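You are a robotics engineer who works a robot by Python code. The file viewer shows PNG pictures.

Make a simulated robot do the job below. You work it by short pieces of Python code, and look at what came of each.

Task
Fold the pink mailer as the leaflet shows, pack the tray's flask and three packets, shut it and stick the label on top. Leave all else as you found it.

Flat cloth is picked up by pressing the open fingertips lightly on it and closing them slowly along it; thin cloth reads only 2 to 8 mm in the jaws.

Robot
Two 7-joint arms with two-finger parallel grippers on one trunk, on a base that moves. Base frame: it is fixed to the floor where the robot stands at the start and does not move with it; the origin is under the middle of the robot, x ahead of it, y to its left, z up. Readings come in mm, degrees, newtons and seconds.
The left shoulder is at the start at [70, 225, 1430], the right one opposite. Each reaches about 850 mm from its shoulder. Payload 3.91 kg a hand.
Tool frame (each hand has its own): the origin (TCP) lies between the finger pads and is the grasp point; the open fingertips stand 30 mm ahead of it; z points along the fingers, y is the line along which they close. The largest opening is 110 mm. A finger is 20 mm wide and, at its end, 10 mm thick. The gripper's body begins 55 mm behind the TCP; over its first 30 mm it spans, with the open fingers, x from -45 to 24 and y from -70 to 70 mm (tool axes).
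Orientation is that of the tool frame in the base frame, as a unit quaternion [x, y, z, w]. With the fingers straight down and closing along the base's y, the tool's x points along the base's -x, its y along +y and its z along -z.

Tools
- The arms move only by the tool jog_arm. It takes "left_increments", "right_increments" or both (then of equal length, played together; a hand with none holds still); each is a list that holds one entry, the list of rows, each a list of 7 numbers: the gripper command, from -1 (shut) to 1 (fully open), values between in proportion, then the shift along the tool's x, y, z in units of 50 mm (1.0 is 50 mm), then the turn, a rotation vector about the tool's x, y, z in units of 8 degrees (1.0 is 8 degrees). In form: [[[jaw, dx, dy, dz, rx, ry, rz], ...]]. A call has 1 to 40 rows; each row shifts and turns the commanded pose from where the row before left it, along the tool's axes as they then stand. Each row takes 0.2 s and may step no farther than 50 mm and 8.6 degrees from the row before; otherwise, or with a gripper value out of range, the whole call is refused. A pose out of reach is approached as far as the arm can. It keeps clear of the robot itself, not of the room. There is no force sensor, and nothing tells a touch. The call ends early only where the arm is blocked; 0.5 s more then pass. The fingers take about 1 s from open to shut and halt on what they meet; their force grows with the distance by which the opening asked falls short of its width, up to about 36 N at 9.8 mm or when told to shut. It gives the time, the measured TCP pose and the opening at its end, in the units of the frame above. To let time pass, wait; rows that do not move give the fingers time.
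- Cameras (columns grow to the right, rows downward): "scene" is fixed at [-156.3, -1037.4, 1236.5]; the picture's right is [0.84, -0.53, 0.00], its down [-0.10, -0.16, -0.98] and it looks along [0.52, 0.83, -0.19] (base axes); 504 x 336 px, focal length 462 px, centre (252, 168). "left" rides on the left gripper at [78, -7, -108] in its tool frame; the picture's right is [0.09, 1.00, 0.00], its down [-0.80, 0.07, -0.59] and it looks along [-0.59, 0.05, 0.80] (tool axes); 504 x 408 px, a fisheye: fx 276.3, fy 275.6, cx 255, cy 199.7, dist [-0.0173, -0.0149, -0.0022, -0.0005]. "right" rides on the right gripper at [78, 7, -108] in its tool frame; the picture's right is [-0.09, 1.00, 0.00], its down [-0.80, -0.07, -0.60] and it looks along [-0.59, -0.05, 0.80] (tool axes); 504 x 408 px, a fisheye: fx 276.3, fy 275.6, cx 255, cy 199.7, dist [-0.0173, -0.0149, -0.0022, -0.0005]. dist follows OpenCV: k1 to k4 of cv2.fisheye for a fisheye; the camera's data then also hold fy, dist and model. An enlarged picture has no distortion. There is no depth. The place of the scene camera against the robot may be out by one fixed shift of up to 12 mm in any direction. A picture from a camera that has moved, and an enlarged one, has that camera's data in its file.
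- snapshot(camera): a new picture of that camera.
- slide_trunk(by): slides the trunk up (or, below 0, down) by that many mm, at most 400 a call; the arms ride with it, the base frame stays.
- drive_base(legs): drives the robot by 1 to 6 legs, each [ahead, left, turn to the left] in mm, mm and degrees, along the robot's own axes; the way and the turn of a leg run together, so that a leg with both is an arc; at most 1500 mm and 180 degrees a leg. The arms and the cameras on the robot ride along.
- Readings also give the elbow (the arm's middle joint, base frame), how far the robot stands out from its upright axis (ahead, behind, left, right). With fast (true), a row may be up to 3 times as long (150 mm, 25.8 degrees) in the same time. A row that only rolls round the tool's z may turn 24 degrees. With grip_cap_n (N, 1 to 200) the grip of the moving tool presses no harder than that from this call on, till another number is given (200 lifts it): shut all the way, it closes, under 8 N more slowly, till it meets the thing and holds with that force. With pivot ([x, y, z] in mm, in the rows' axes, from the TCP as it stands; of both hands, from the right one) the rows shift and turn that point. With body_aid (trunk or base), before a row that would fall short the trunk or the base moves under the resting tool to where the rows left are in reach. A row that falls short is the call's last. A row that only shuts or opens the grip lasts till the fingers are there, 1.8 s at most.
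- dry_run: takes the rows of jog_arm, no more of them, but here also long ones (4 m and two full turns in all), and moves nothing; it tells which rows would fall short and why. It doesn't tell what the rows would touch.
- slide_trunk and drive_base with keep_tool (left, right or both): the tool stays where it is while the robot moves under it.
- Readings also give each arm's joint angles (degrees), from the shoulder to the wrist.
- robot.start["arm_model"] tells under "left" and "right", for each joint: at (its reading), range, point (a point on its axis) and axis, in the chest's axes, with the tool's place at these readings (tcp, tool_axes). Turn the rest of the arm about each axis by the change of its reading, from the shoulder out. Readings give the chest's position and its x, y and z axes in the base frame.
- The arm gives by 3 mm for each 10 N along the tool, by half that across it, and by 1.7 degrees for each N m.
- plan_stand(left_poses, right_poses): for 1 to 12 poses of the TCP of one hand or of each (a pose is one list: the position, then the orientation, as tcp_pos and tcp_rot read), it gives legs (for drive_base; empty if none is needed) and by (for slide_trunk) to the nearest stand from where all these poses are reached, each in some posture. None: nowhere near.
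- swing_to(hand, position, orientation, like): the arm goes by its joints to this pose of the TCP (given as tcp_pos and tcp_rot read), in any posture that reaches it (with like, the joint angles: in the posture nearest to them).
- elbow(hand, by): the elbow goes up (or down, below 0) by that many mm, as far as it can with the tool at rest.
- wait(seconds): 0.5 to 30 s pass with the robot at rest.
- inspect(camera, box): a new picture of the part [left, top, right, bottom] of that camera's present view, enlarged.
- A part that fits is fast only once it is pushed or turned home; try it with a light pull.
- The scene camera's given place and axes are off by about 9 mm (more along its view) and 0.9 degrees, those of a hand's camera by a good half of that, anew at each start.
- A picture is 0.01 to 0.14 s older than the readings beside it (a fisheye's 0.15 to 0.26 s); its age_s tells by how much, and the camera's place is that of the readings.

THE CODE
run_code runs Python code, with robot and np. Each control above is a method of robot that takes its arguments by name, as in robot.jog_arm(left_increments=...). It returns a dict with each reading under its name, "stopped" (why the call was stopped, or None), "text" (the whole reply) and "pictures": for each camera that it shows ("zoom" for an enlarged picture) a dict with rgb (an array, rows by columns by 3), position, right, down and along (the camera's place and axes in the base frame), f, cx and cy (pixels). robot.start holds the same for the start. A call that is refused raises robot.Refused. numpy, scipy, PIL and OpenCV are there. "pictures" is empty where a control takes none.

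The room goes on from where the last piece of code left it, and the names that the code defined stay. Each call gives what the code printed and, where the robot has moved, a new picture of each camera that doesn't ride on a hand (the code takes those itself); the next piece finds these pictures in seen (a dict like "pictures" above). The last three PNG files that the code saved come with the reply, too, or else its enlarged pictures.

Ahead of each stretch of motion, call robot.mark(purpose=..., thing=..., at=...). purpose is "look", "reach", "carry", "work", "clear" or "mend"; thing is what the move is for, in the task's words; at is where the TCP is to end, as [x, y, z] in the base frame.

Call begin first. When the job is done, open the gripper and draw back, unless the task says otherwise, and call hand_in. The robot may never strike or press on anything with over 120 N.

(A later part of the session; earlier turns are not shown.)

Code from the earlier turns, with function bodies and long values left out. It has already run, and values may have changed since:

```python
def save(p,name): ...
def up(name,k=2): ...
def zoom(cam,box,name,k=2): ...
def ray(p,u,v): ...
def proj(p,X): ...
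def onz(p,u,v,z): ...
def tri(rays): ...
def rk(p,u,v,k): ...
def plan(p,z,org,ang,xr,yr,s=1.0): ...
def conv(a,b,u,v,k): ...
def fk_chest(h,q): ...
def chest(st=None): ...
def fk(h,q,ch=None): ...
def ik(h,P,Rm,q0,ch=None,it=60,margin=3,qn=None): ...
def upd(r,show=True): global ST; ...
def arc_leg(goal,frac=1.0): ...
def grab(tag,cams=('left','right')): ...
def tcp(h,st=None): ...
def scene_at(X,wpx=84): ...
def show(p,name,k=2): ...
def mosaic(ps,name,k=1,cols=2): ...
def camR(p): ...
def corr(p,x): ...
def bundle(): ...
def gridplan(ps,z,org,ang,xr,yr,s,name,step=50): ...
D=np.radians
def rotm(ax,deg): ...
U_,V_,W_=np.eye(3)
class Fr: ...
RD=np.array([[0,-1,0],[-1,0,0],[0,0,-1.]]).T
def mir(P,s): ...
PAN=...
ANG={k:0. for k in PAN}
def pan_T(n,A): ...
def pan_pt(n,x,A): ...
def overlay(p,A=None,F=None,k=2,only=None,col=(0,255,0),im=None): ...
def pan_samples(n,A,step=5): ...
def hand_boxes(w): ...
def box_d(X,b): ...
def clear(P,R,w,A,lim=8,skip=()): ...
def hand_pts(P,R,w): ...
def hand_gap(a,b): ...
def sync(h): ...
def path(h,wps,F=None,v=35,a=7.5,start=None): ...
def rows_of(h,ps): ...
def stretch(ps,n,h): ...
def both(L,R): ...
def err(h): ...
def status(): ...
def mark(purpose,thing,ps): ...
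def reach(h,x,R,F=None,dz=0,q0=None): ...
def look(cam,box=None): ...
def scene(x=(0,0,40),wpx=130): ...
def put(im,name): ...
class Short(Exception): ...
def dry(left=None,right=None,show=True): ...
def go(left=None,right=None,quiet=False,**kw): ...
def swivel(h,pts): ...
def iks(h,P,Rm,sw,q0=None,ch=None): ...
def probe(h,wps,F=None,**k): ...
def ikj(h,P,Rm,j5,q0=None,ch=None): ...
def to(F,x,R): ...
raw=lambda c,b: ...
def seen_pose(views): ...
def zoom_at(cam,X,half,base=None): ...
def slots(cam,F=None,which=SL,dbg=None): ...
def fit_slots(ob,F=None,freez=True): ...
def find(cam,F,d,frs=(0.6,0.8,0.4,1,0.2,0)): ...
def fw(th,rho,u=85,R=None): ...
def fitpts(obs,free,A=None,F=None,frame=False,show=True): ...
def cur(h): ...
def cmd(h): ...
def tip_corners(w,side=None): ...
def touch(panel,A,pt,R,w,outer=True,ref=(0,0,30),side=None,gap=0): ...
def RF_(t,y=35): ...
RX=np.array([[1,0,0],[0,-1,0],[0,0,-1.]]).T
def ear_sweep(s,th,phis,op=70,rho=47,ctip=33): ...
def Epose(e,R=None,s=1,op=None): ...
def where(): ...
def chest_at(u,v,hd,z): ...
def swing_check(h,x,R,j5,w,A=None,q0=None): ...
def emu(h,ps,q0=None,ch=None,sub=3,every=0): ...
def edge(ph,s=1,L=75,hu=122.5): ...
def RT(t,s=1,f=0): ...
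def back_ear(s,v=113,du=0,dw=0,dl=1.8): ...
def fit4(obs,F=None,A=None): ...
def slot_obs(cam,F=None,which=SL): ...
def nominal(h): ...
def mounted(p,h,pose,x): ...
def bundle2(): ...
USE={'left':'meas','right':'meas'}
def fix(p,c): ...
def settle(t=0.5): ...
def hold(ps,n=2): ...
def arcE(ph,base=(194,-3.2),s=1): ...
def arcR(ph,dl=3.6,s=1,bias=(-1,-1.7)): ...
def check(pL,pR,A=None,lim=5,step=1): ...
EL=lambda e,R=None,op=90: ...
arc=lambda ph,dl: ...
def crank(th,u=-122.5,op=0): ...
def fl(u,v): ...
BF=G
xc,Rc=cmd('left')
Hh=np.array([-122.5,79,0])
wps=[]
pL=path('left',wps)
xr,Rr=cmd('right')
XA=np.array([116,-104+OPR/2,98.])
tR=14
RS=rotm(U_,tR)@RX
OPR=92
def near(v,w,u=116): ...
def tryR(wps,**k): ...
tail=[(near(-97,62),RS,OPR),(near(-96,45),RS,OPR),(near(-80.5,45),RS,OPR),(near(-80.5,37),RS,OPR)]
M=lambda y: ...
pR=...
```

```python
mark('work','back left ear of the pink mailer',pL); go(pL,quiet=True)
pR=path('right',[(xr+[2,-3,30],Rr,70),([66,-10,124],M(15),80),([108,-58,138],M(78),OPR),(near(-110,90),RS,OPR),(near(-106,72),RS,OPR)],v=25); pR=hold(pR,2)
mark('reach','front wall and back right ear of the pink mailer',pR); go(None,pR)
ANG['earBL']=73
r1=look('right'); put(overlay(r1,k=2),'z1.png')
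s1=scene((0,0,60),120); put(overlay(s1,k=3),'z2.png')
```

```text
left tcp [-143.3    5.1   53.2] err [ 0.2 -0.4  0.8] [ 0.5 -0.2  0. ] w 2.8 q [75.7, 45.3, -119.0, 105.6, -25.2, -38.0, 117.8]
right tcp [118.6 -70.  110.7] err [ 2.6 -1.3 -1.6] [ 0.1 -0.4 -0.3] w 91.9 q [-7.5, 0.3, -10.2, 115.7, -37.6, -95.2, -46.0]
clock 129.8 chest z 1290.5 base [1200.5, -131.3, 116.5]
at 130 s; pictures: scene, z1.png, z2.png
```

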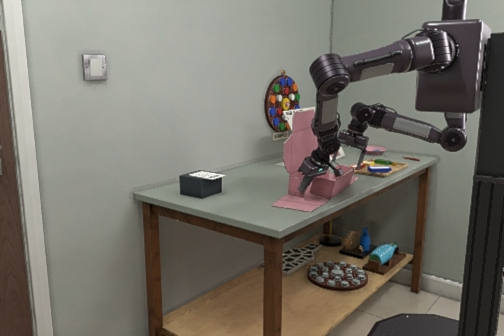

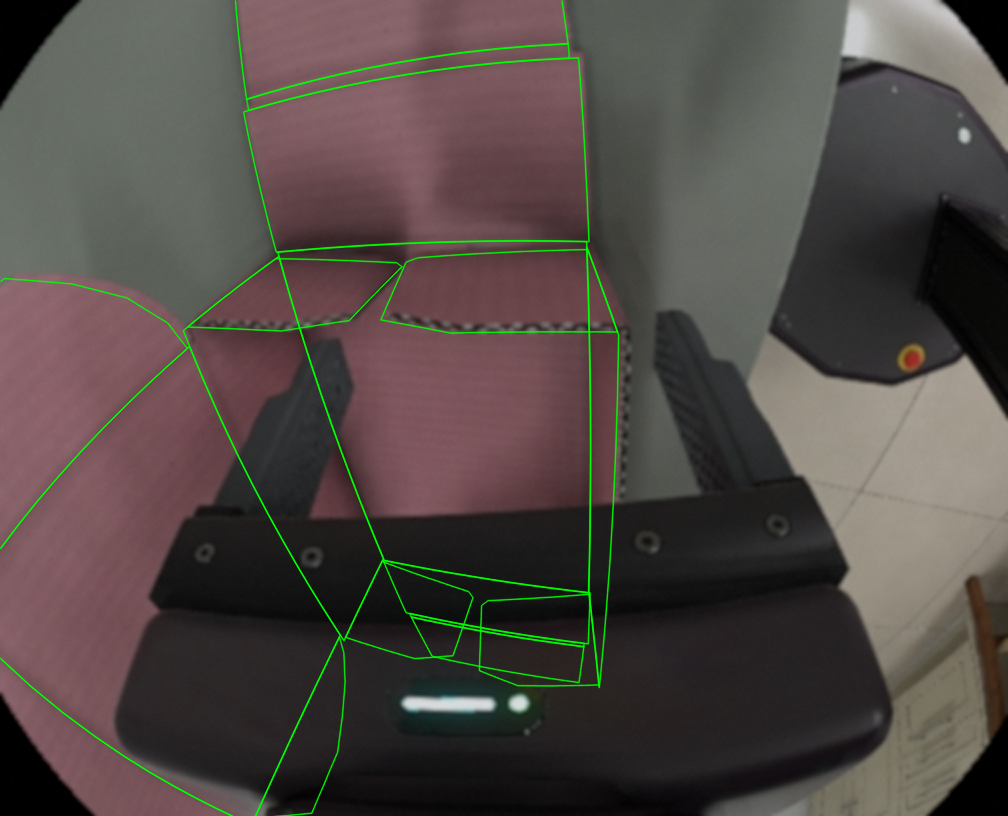

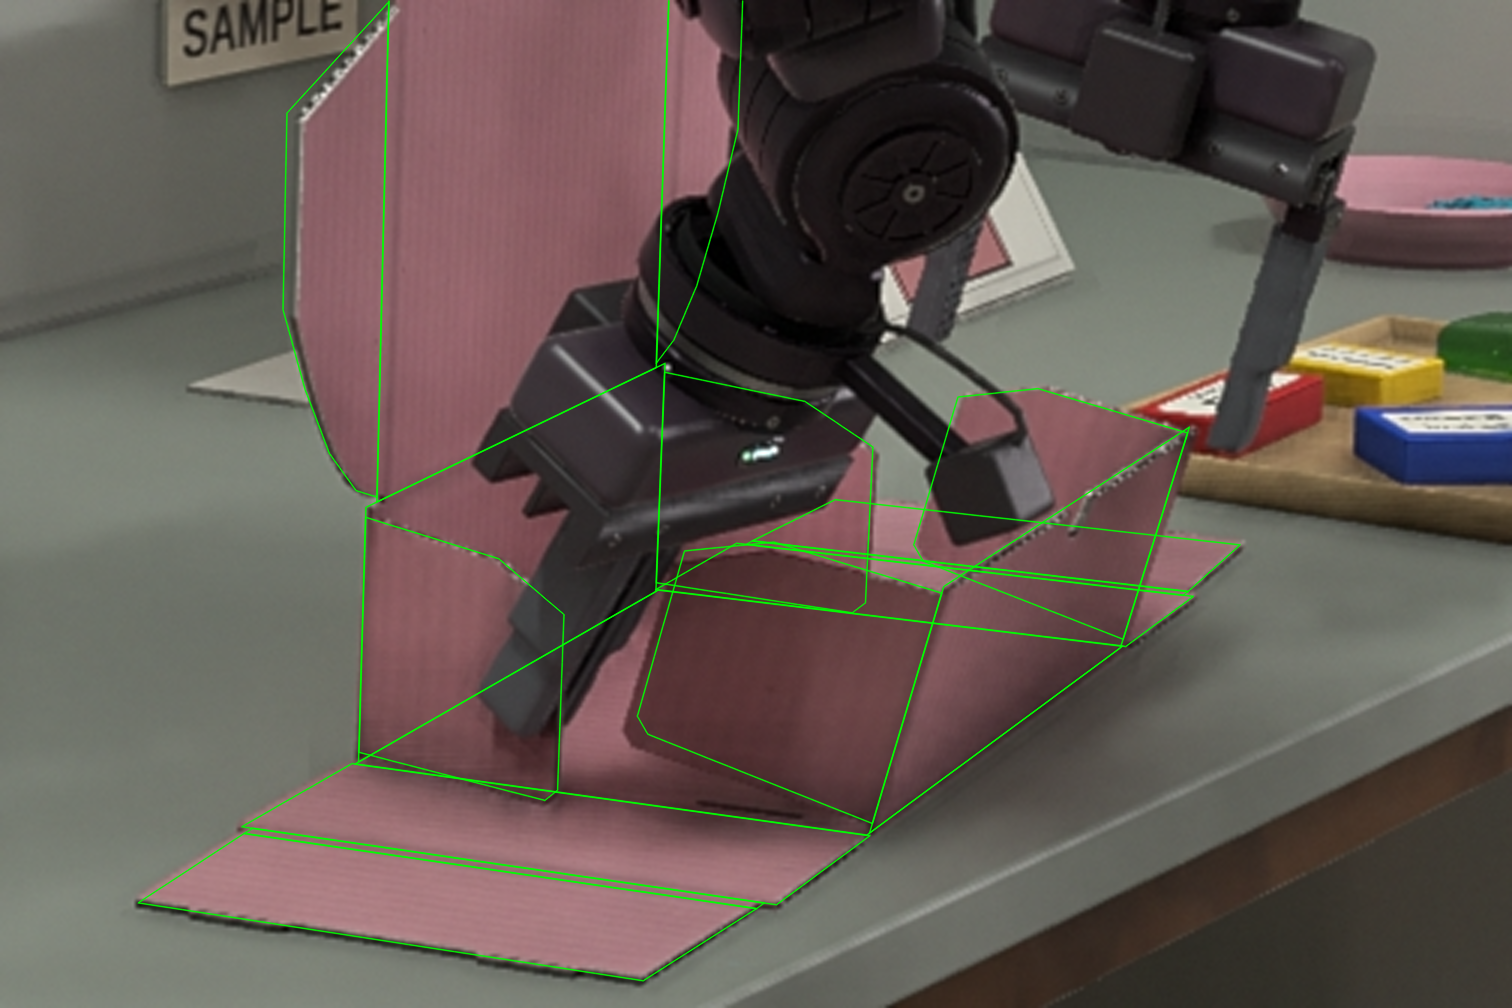

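```python
l1=look('left'); put(overlay(l1,k=2,only=['earFL','earBL','floor']),'z1.png')
s2=scene((-135,-10,60),45); show(s2,'z2.png',3)
r2=look('right',[110,110,340,200]); put(overlay(r2,k=2,only=['earFR','earBR','floor']),'z3.png')
```

```text
at 130 s; pictures: z1.png, z2.png, z3.png
```

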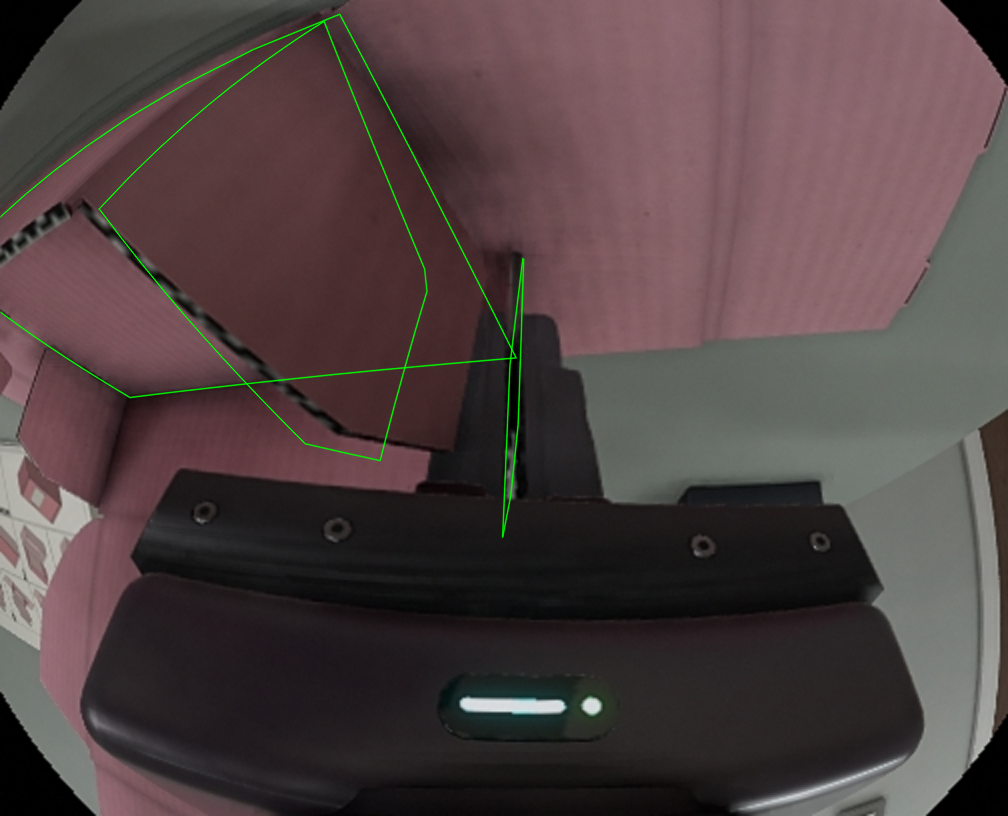

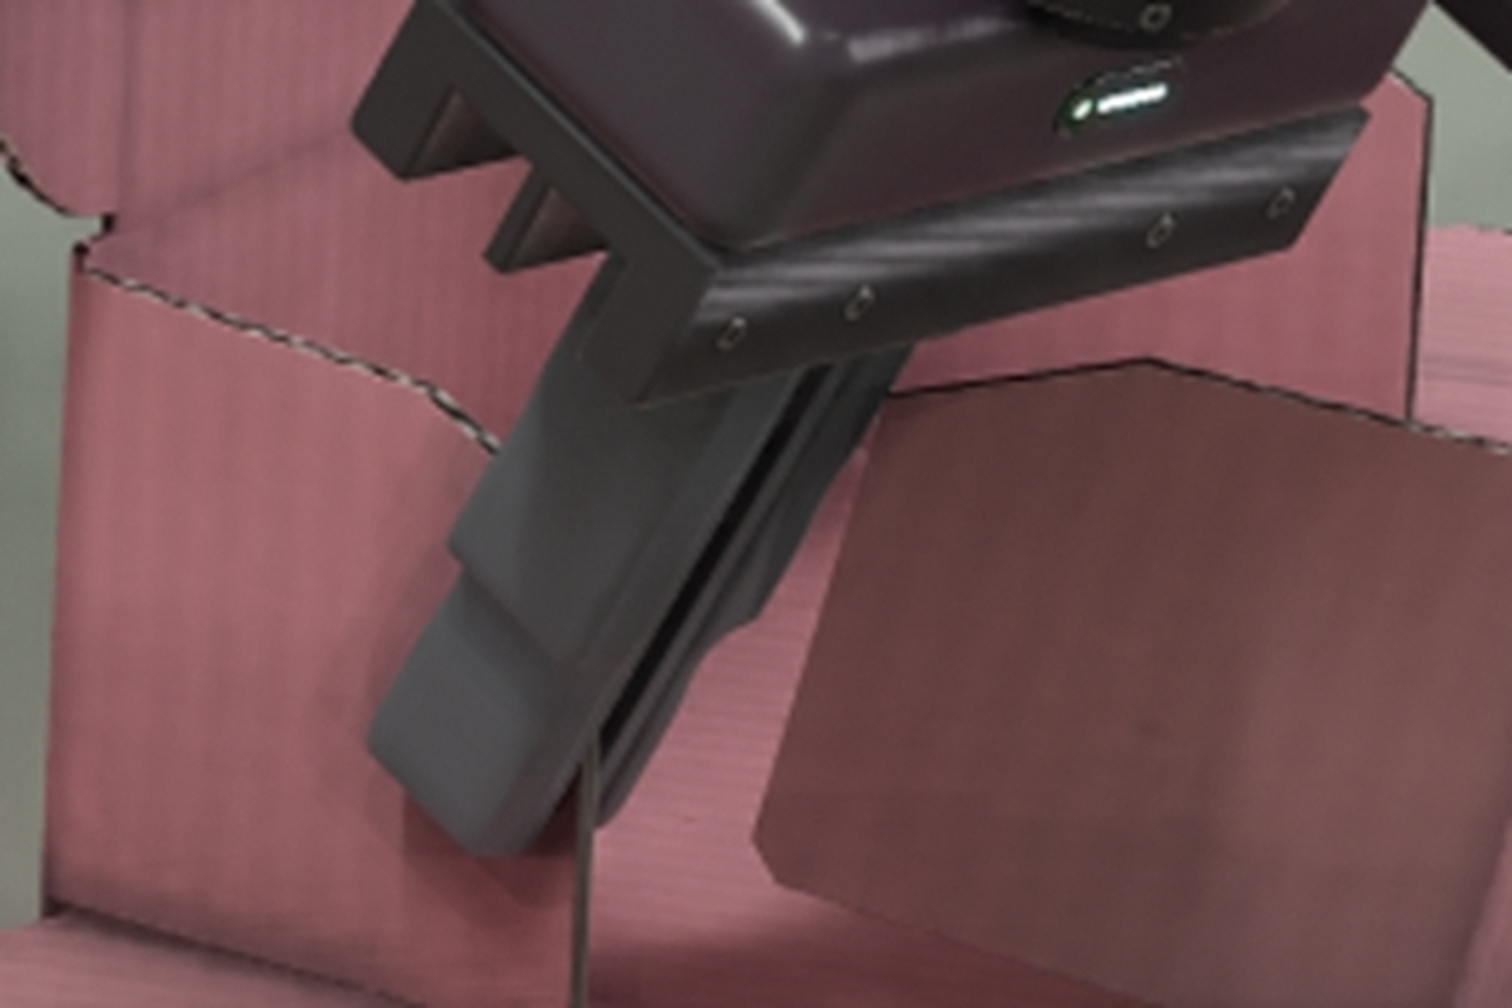

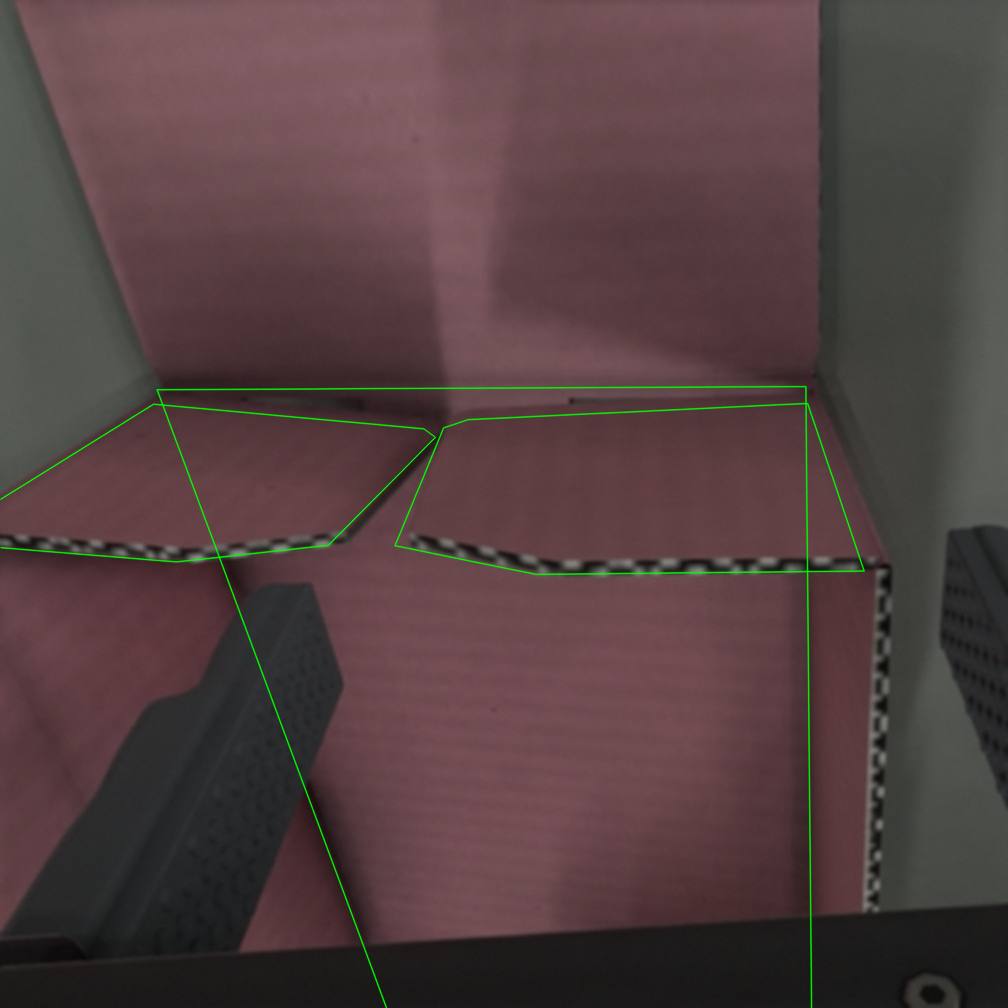

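```python
import inspect as _ins, time
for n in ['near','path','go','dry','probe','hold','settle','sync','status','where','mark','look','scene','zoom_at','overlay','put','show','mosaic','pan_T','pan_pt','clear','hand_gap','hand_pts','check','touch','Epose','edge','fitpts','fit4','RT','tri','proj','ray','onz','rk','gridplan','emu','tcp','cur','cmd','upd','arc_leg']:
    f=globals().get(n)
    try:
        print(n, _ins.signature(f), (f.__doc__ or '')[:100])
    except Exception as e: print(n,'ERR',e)
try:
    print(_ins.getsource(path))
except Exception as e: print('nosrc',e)
print(ANG)
for k,v in PAN.items(): print(k,v)
status(); where()
```

```text
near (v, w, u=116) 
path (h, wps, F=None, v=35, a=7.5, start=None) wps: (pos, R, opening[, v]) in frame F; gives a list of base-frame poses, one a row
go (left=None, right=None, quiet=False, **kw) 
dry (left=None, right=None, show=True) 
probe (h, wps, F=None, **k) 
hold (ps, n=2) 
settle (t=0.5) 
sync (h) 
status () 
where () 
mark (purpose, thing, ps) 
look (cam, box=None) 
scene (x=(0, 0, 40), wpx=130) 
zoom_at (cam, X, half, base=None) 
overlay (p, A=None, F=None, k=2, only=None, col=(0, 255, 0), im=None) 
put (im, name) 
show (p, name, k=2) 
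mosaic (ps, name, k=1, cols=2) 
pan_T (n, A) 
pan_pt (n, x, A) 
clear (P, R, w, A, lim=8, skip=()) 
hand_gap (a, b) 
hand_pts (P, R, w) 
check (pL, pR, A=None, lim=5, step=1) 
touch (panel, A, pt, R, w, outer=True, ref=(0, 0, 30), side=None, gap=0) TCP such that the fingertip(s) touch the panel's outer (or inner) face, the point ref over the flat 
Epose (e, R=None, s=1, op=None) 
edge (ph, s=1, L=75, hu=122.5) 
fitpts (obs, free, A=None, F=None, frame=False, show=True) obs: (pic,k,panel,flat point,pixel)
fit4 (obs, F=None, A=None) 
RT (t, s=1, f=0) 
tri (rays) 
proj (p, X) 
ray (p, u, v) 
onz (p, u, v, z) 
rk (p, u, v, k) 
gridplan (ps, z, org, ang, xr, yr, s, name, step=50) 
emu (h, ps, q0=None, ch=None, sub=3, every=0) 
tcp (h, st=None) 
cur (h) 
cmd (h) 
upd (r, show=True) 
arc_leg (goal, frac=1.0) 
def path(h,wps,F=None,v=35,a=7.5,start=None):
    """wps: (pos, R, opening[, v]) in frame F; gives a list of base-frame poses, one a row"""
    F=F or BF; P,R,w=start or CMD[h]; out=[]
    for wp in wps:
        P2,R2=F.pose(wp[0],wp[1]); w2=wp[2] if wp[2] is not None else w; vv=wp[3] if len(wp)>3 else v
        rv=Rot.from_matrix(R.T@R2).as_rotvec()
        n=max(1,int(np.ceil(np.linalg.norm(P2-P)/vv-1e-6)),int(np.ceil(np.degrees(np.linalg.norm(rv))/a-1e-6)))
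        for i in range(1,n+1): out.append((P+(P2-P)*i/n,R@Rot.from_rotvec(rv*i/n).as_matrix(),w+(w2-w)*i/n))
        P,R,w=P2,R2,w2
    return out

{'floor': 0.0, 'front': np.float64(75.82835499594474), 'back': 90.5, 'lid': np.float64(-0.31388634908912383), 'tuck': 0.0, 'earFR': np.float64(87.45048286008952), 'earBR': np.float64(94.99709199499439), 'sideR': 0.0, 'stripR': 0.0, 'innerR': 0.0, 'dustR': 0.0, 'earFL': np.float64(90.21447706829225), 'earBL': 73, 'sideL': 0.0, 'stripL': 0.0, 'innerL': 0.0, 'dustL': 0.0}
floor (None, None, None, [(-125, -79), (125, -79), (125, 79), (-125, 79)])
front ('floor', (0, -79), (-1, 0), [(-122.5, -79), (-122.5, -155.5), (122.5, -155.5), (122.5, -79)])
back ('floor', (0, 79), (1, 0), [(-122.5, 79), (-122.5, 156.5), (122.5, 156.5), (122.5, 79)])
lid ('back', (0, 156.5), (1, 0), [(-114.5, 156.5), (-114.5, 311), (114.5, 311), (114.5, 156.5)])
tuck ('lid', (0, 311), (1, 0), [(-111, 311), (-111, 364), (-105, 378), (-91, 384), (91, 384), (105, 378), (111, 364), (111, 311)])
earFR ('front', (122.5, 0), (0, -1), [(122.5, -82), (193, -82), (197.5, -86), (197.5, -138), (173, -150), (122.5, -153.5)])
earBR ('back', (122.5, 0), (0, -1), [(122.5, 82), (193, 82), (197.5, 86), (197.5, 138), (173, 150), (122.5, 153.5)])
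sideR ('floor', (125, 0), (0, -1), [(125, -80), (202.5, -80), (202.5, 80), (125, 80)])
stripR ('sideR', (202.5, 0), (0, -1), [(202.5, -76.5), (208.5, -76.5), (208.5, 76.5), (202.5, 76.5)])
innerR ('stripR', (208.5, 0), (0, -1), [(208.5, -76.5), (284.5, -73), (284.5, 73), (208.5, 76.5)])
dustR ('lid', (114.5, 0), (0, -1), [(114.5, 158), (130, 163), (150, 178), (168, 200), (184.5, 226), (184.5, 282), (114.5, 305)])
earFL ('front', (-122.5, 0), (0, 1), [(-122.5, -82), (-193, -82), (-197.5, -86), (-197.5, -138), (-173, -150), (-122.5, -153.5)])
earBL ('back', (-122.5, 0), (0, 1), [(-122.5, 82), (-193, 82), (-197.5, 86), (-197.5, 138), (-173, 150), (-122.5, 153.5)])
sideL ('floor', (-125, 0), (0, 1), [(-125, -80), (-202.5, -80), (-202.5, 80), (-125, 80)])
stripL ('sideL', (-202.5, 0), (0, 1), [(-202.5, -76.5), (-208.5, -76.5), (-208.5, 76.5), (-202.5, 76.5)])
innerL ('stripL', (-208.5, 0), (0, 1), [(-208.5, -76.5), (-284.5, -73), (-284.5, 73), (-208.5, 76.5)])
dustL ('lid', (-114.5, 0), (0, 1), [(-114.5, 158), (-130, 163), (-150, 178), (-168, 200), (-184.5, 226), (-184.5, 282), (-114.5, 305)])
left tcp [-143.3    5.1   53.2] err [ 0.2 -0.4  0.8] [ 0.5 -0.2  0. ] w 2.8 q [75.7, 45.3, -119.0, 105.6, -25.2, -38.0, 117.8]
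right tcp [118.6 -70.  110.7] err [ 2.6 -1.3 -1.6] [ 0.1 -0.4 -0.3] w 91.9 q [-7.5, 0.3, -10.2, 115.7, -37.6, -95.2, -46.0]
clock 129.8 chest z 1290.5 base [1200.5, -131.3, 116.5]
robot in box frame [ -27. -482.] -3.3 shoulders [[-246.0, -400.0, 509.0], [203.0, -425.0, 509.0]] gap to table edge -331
at 130 s; pictures: none, as the robot has not moved
```

```python
print(USE)
pl=look('left'); pr=look('right'); psn=scene()
put(overlay(pl),'l.png'); put(overlay(pr),'r.png'); show(psn,'s.png')
```

```text
{'left': 'meas', 'right': 'meas'}
at 130 s; pictures: l.png, r.png, s.png
```

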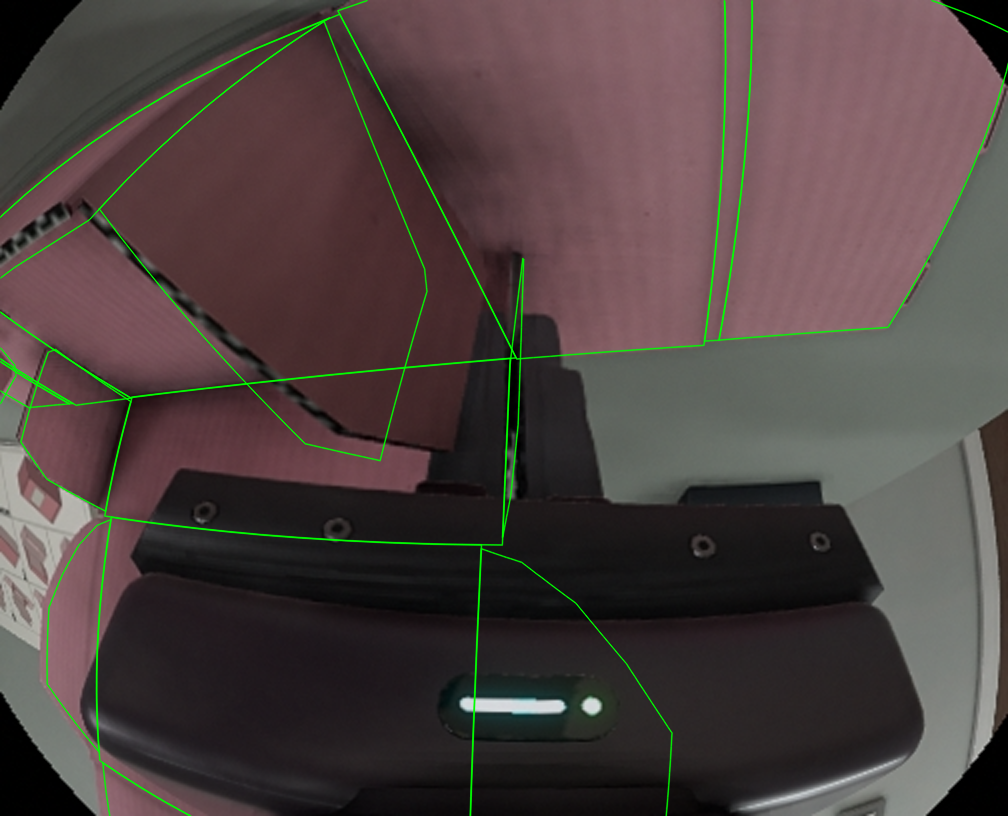

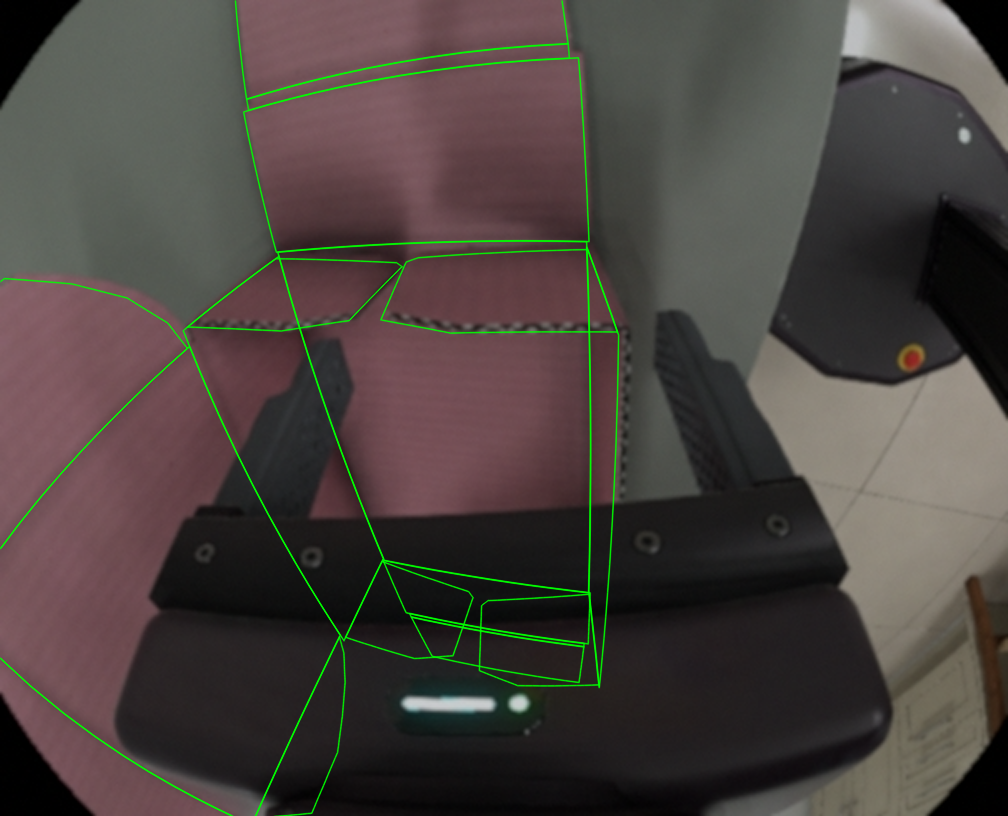

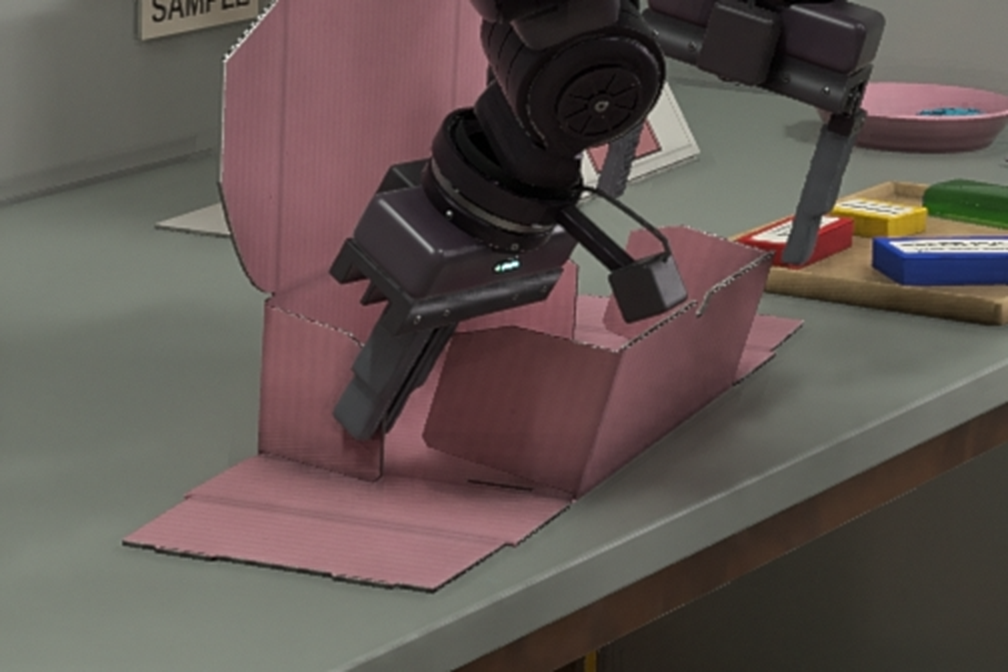

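```python
zr=look('right',[80,100,330,200]); put(overlay(zr,only=['earBR','earFR','sideR']),'r.png'); show(zr,'r2.png')
print(np.asarray(zr['rgb']).shape)
```

```text
(504, 504, 3)
at 130 s; pictures: r.png, r2.png
```

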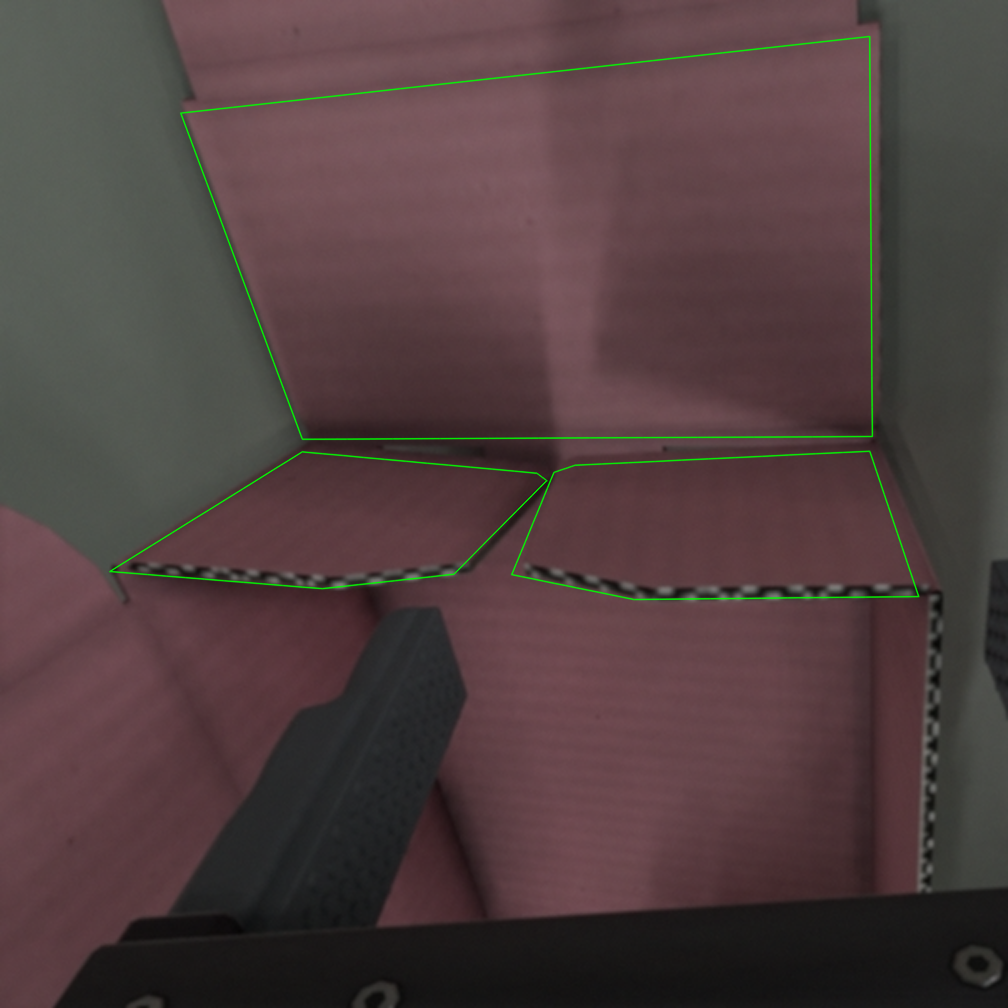

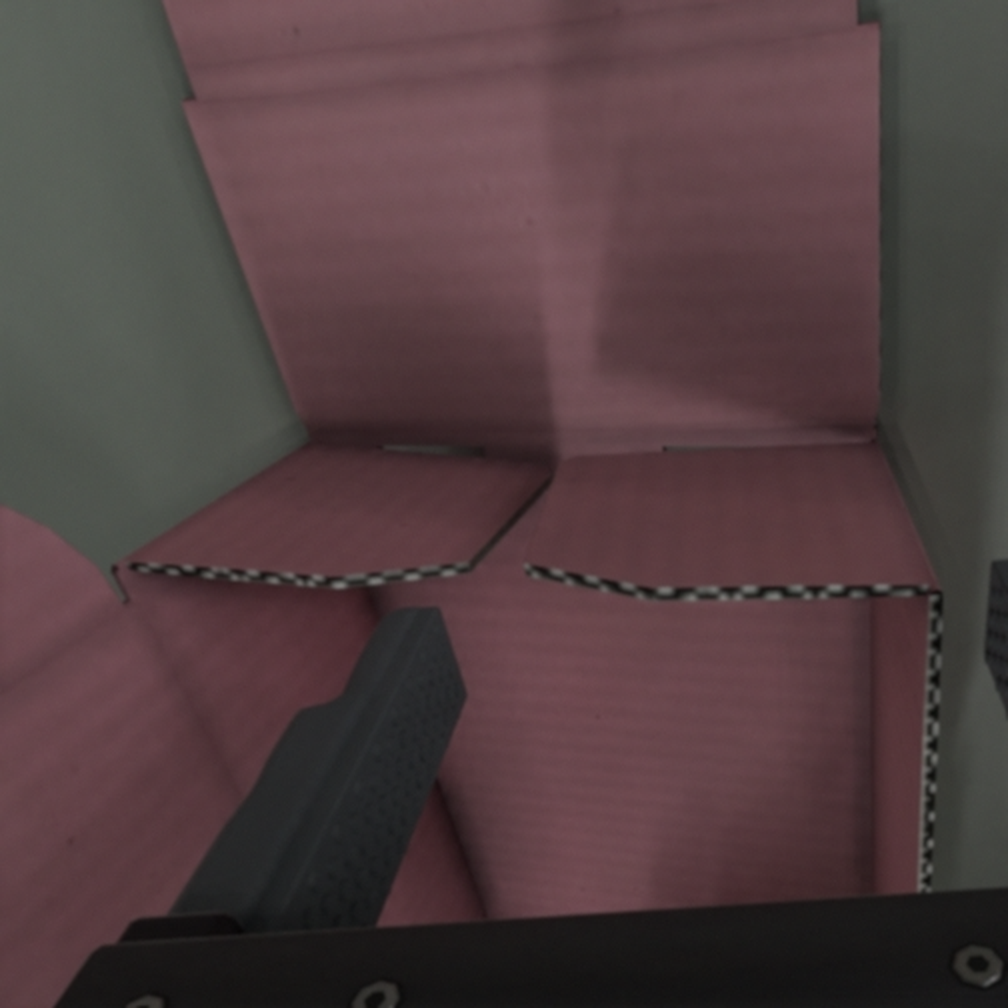

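```python
obs=[(zr,2,'sideR',(202.5,80),(184,101)),(zr,2,'sideR',(202.5,-80),(878,22)),(zr,2,'earBR',(173,150),(333,583)),(zr,2,'earBR',(197.5,138),(468,568)),(zr,2,'earFR',(197.5,-138),(527,568)),(zr,2,'earFR',(173,-150),(650,594)),(zr,2,'front',(122.5,-155.5),(935,594))]
A1,H1=fitpts(obs,['earBR','earFR','front','back'],frame=True)
for n,pt in [('earBR',(173,150)),('earBR',(197.5,138)),('front',(122.5,-155.5)),('front',(122.5,-79))]:
    print(n,pt,BF.i(H1.p(pan_pt(n,pt,A1))).round(1))
print(cmd('right')[0],cur('right')[0])
for i in range(3):
    status()
```

```text
{'earBR': np.float64(95.8), 'earFR': np.float64(87.7), 'front': np.float64(75.0), 'back': np.float64(91.4)} [ 1.9 -2.  -0. ] res [0.2 0.5 0.4 0.3 0.9 0.3 0.7]
earBR (173, 150) [119.2  25.   69.8]
earBR (197.5, 138) [116.7   0.9  57.2]
front (122.5, -155.5) [ 124.3 -100.9   73.9]
front (122.5, -79) [124.3 -81.    0. ]
[116.         -68.62405346 112.23727899] [118.61424438 -69.96843127 110.65465928]
left tcp [-143.3    5.1   53.2] err [ 0.2 -0.4  0.8] [ 0.5 -0.2  0. ] w 2.8 q [75.7, 45.3, -119.0, 105.6, -25.2, -38.0, 117.8]
right tcp [118.6 -70.  110.7] err [ 2.6 -1.3 -1.6] [ 0.1 -0.4 -0.3] w 91.9 q [-7.5, 0.3, -10.2, 115.7, -37.6, -95.2, -46.0]
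clock 129.8 chest z 1290.5 base [1200.5, -131.3, 116.5]
left tcp [-143.3    5.1   53.2] err [ 0.2 -0.4  0.8] [ 0.5 -0.2  0. ] w 2.8 q [75.7, 45.3, -119.0, 105.6, -25.2, -38.0, 117.8]
right tcp [118.6 -70.  110.7] err [ 2.6 -1.3 -1.6] [ 0.1 -0.4 -0.3] w 91.9 q [-7.5, 0.3, -10.2, 115.7, -37.6, -95.2, -46.0]
clock 129.8 chest z 1290.5 base [1200.5, -131.3, 116.5]
left tcp [-143.3    5.1   53.2] err [ 0.2 -0.4  0.8] [ 0.5 -0.2  0. ] w 2.8 q [75.7, 45.3, -119.0, 105.6, -25.2, -38.0, 117.8]
right tcp [118.6 -70.  110.7] err [ 2.6 -1.3 -1.6] [ 0.1 -0.4 -0.3] w 91.9 q [-7.5, 0.3, -10.2, 115.7, -37.6, -95.2, -46.0]
clock 129.8 chest z 1290.5 base [1200.5, -131.3, 116.5]
at 130 s; pictures: none, as the robot has not moved
```

```python
from scipy.optimize import minimize
def chain(q):
    a=np.cumsum(q); d=np.stack([np.cos(a),np.sin(a)],1)*np.array([77.5,6,76.])[:,None]
    return np.vstack([[0,0],np.cumsum(d,0)])
def finger(O,al):
    up=np.array([np.sin(al),np.cos(al)]); bk=np.array([np.cos(al),-np.sin(al)])
    return np.array([O+85*up,O,O+9*bk,O+10*bk+26*up,O+15*bk+31*up,O+16*bk+85*up])
def pseg(p,a,b):
    t=min(1,max(0,(p-a)@(b-a)/((b-a)@(b-a)))); c=a+t*(b-a); return t,c
EAR=np.array([-2.5,73.])
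def contacts(q,Fg,lim=3):
    P=chain(q); out=[]
    for j in (1,2):
        for s in range(3):
            t,c=pseg(Fg[j],P[s],P[s+1]); d=np.linalg.norm(c-Fg[j])
            if d<lim: out.append(('f',j,0.,s,t,(c-Fg[j])/d,1.25))
    for s in (0,2):
        for j in (0,1):
            t,c=pseg(P[s+1],Fg[j],Fg[j+1]); d=np.linalg.norm(P[s+1]-c)
            if d<lim and 0<t<1: out.append(('f',j,t,s,1.,(P[s+1]-c)/d,1.25))
    for s in (1,2):
        t,c=pseg(EAR,P[s],P[s+1]); d=np.linalg.norm(c-EAR)
        if d<lim+1.5: out.append(('e',0,0.,s,t,(c-EAR)/d,2.5))
    return out
def simulate(wps,mu,q0,k=1.5,step=0.5,mue=0.45,every=None):
    q=np.radians(np.array(q0,float)); rest=np.zeros(3); log=[]; K=8.; Np={}
    Fo=finger(np.array(wps[0][:2],float),D(wps[0][2]))
    for w0,w1 in zip(wps[:-1],wps[1:]):
        w0=np.array(w0,float); w1=np.array(w1,float); n=int(max(np.linalg.norm((w1-w0)[:2])/step,abs(w1[2]-w0[2])/0.5))+1
        for i in range(1,n+1):
            w=w0+(w1-w0)*i/n; Fg=finger(w[:2],D(w[2])); cs=contacts(q,Fo); Po=chain(q); qo=q.copy()
            def geo(P,c):
                kind,j,tj,s,t,nn,r=c; X=P[s]+t*(P[s+1]-P[s]); Xo=Po[s]+t*(Po[s+1]-Po[s])
                Y,Yo=(EAR,EAR) if kind=='e' else (Fg[j]+tj*(Fg[j+1]-Fg[j]),Fo[j]+tj*(Fo[j+1]-Fo[j]))
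                return max(0,r-(X-Y)@nn),((X-Xo)-(Y-Yo))@np.array([-nn[1],nn[0]])
            def E(x):
                qq=qo+x/80; P=chain(qq); e=0.5*k*57.3*((qq-rest)**2).sum()+0.055*((P[0,1]+P[1,1])/2+(P[2,1]+P[3,1])/2)
                e+=0.5*K*(min(0,P[1,1])**2+min(0,P[2,1])**2+min(0,P[3,1])**2+min(0,P[1,0])**2)+0.5*0.15*(((P-Po)**2).sum())
                for c in cs:
                    p,sl=geo(P,c); e+=0.5*K*p*p+(mu if c[0]=='f' else mue)*Np.get((c[0],c[1],c[3]),0)*np.sqrt(sl*sl+0.03**2)
                return e
            x=minimize(E,np.zeros(3),method='BFGS',options=dict(gtol=3e-3,maxiter=25)).x; q=qo+x/80; P=chain(q)
            new={(c[0],c[1],c[3]):K*geo(P,c)[0] for c in cs}; Np={kk:0.5*vv+0.5*Np.get(kk,vv) for kk,vv in new.items()}
            rest=np.maximum(rest,0.6*(q-D(20))); Fo=Fg
        t,c=pseg(Fg[1],P[2],P[3])
        log.append((w1,np.degrees(q),t*76+6,sum(v for kk,v in Np.items() if kk[0]=='f'),P))
    return log
def rep(log): print(' | '.join(f"{l[1][0]:.0f},{l[1][1]+l[1][2]:.0f} d{l[2]:.0f} {l[3]:.1f}N" for l in log))
q0=[0,16,16]; e0=chain(np.radians(q0))[3]; print(e0)
WP=[(e0[0]+1.2,e0[1]-3,2.5),(139,50,22),(120,45,30),(100,38,30),(82,48,25),(62,72,15),(33,89,5),(0,95,0),(-20,90,0),(-32,80,0),(-46,66,-5),(-48,45,-10),(-36,24,-15),(-17,12,-18)]
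t0=time.time()
for mu in (0.15,0.35,0.6,1.0):
    print(mu); rep(simulate(WP,mu,q0,step=0.7))
print(time.time()-t0)
```

```text
[147.71922548  41.92768822]
0.15
10,26 d72 0.4N | 15,27 d50 0.4N | 19,31 d27 0.4N | 25,39 d19 0.5N | 45,30 d19 0.7N | 68,17 d18 0.9N | 90,4 d17 1.2N | 90,65 d24 2.9N | 90,94 d33 3.1N | 78,118 d66 1.4N | 84,136 d68 2.0N | 87,158 d70 1.5N | 89,179 d72 1.4N
0.35
7,33 d74 0.6N | 14,30 d51 0.4N | 18,33 d28 0.4N | 24,41 d20 0.8N | 45,30 d19 0.6N | 68,18 d18 0.9N | 90,5 d17 1.2N | 90,65 d24 2.9N | 90,94 d33 3.0N | 86,115 d54 1.4N | 84,136 d67 1.6N | 87,158 d70 1.4N | 89,179 d72 1.4N
0.6
2,40 d78 0.8N | 9,38 d54 0.5N | 15,38 d30 0.5N | 24,41 d20 1.4N | 45,30 d19 0.6N | 68,18 d18 0.8N | 90,6 d17 1.2N | 90,65 d24 2.9N | 90,94 d32 3.0N | 90,114 d49 1.6N | 85,135 d66 1.3N | 88,158 d70 1.4N | 89,179 d72 1.4N
1.0
0,42 d79 0.8N | 1,52 d62 0.6N | 5,54 d39 0.5N | 10,78 d36 1.8N | 29,77 d35 1.4N | 50,77 d35 1.4N | 70,77 d35 1.4N | 82,83 d35 1.6N | 89,96 d34 2.7N | 90,114 d48 1.5N | 90,135 d60 1.3N | 88,158 d69 1.3N | 89,179 d72 1.3N
40.553890228271484
at 130 s; pictures: none, as the robot has not moved
```

```python
EZ=RS@np.array([0,0,1.]); EF=np.array([0,np.cos(D(14)),np.sin(D(14))])
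def far(v,w,op,u=116): return np.array([u,v,w])-EF*op/2-30*EZ
def OPose(x,y,al,op,s,v=8,f=0):
    R=RT(al,s,f); return (Epose([s*(125+x),v,y],R,s,op),R,op)
def lift_pt(ph,itf=4.4):
    e=edge(ph,1,76-itf,208.5); return e[0]-125,max(-2.75,e[1]-1)
PL,RL=cmd('left'); zL=RL[:,2]; print(PL,zL)
def seqL(f=0):
    w=[(PL,RL,22),(PL-zL*45+[-8,0,8],RL,26),OPose(150,55,2.5,80,-1,f=f),OPose(166,10,2.5,90,-1,f=f),OPose(164,-2.75,2.5,90,-1,f=f),OPose(155.5,-2.75,2.5,90,-1,f=f)]
    w+=[OPose(*lift_pt(p),2.5,90,-1,f=f) for p in (16,32)]
    w+=[OPose(x,y,al,op,-1,f=f) for x,y,al,op in [(139,50,22,90),(100,38,30,90),(62,72,15,90),(0,95,0,90),(-32,80,0,90),(-46,66,-5,40),(-36,24,-15,0),(-17,12,-18,0),(-30,100,-5,0)]]
    return w
ps=path('left',seqL(),v=200,a=60); print(len(ps)); dry(left=ps)
emu('left',ps,sub=10,every=1);
```

```text
[-143.49004502    5.42805706   52.35181926] [ 0.15045889  0.48329648 -0.86243065]
17
every row is in reach
0 [-143.    5.   52.] [  76.   44. -119.  104.  -26.  -37.  118.] 0.0
1 [-158.  -16.   99.] [  81.   52. -117.  115.  -33.  -39.  121.] 0.0
2 [-236.    8.   87.] [  83.   46. -111.   91.  -63.   -3.  138.] 0.0
3 [-247.    8.   42.] [  79.   44. -113.   85.  -57.   -4.  134.] 0.0
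4 [-245.    8.   29.] [  77.   43. -113.   83.  -55.   -4.  134.] 0.0
5 [-237.    8.   29.] [  77.   42. -113.   83.  -56.   -4.  135.] 0.0
6 [-234.    8.   49.] [  79.   43. -112.   86.  -58.   -4.  136.] 0.0
7 [-226.    8.   68.] [  81.   43. -111.   88.  -61.   -4.  138.] 0.0
8 [-234.    8.   95.] [  79.   56. -107.   91.  -51.   11.  128.] 0.0
9 [-201.    8.   86.] [  75.   55. -105.   90.  -44.   16.  128.] 0.0
10 [-151.    8.  113.] [  82.   44. -105.   94.  -57.    2.  142.] 0.0
11 [-80.   8. 125.] [  85.   22. -106.   85.  -72.   -3.  157.] 0.0
12 [-48.   8. 110.] [  84.   16. -107.   80.  -71.   -3.  158.] 0.0
13 [-56.   8.  94.] [  83.   12. -109.   76.  -73.   -4.  158.] 0.0
14 [-38.   8.  41.] [  77.   -4. -116.   55.  -76.   -3.  156.] 0.0
15 [-56.   8.  27.] [  75.   -5. -118.   52.  -76.   -4.  155.] 0.0
16 [-48.   8. 126.] [  86.   12. -107.   78.  -76.   -2.  160.] 0.2
at 130 s; pictures: scene
```

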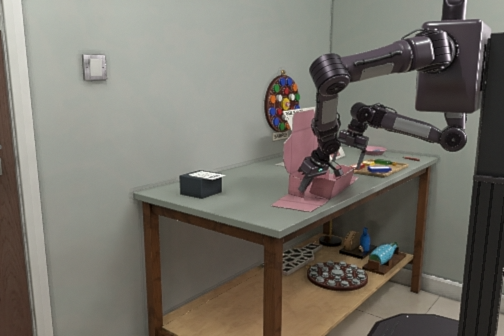

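```python
pr_=hold(path('right',[(far(6,76,110),RS,110,22),(far(8.8,63.3,110),RS,110,9)]),2)
check(None,pr_,lim=3)
mark('reach','pink mailer: hold its walls upright',pr_); go(right=pr_)
zr=look('right',[80,100,370,260]); put(overlay(zr,only=['earBR','earFR','sideR','front']),'r.png')
psn=scene((100,-20,60),70); put(overlay(psn,only=['earBR','earFR','front']),'s.png')
```

```text
0 r [116. -62. 102.] 101 low 58 {} gap 165
1 r [116. -55.  92.] 110 low 47 {} gap 163
2 r [116. -53.  85.] 110 low 41 {} gap 162
3 r [116. -52.  79.] 110 low 34 {'earBR/tip-1': -1.1} gap 161
4 r [116. -52.  79.] 110 low 34 {'earBR/tip-1': -1.1} gap 161
5 r [116. -52.  79.] 110 low 34 {'earBR/tip-1': -1.1} gap 161
left tcp [-143.3    5.1   53.2] err [ 0.2 -0.4  0.8] [ 0.5 -0.2  0. ] w 2.8 q [75.7, 45.3, -119.0, 105.6, -25.2, -38.1, 117.8]
right tcp [117.  -53.3  78.5] err [ 1.  -1.4 -0.6] [ 0.1 -0.5 -0.3] w 109.9 q [-4.2, 4.7, -13.3, 108.3, -36.3, -89.1, -42.7]
clock 131.1 chest z 1290.6 base [1200.5, -131.3, 116.5]
at 131 s; pictures: scene, r.png, s.png
```

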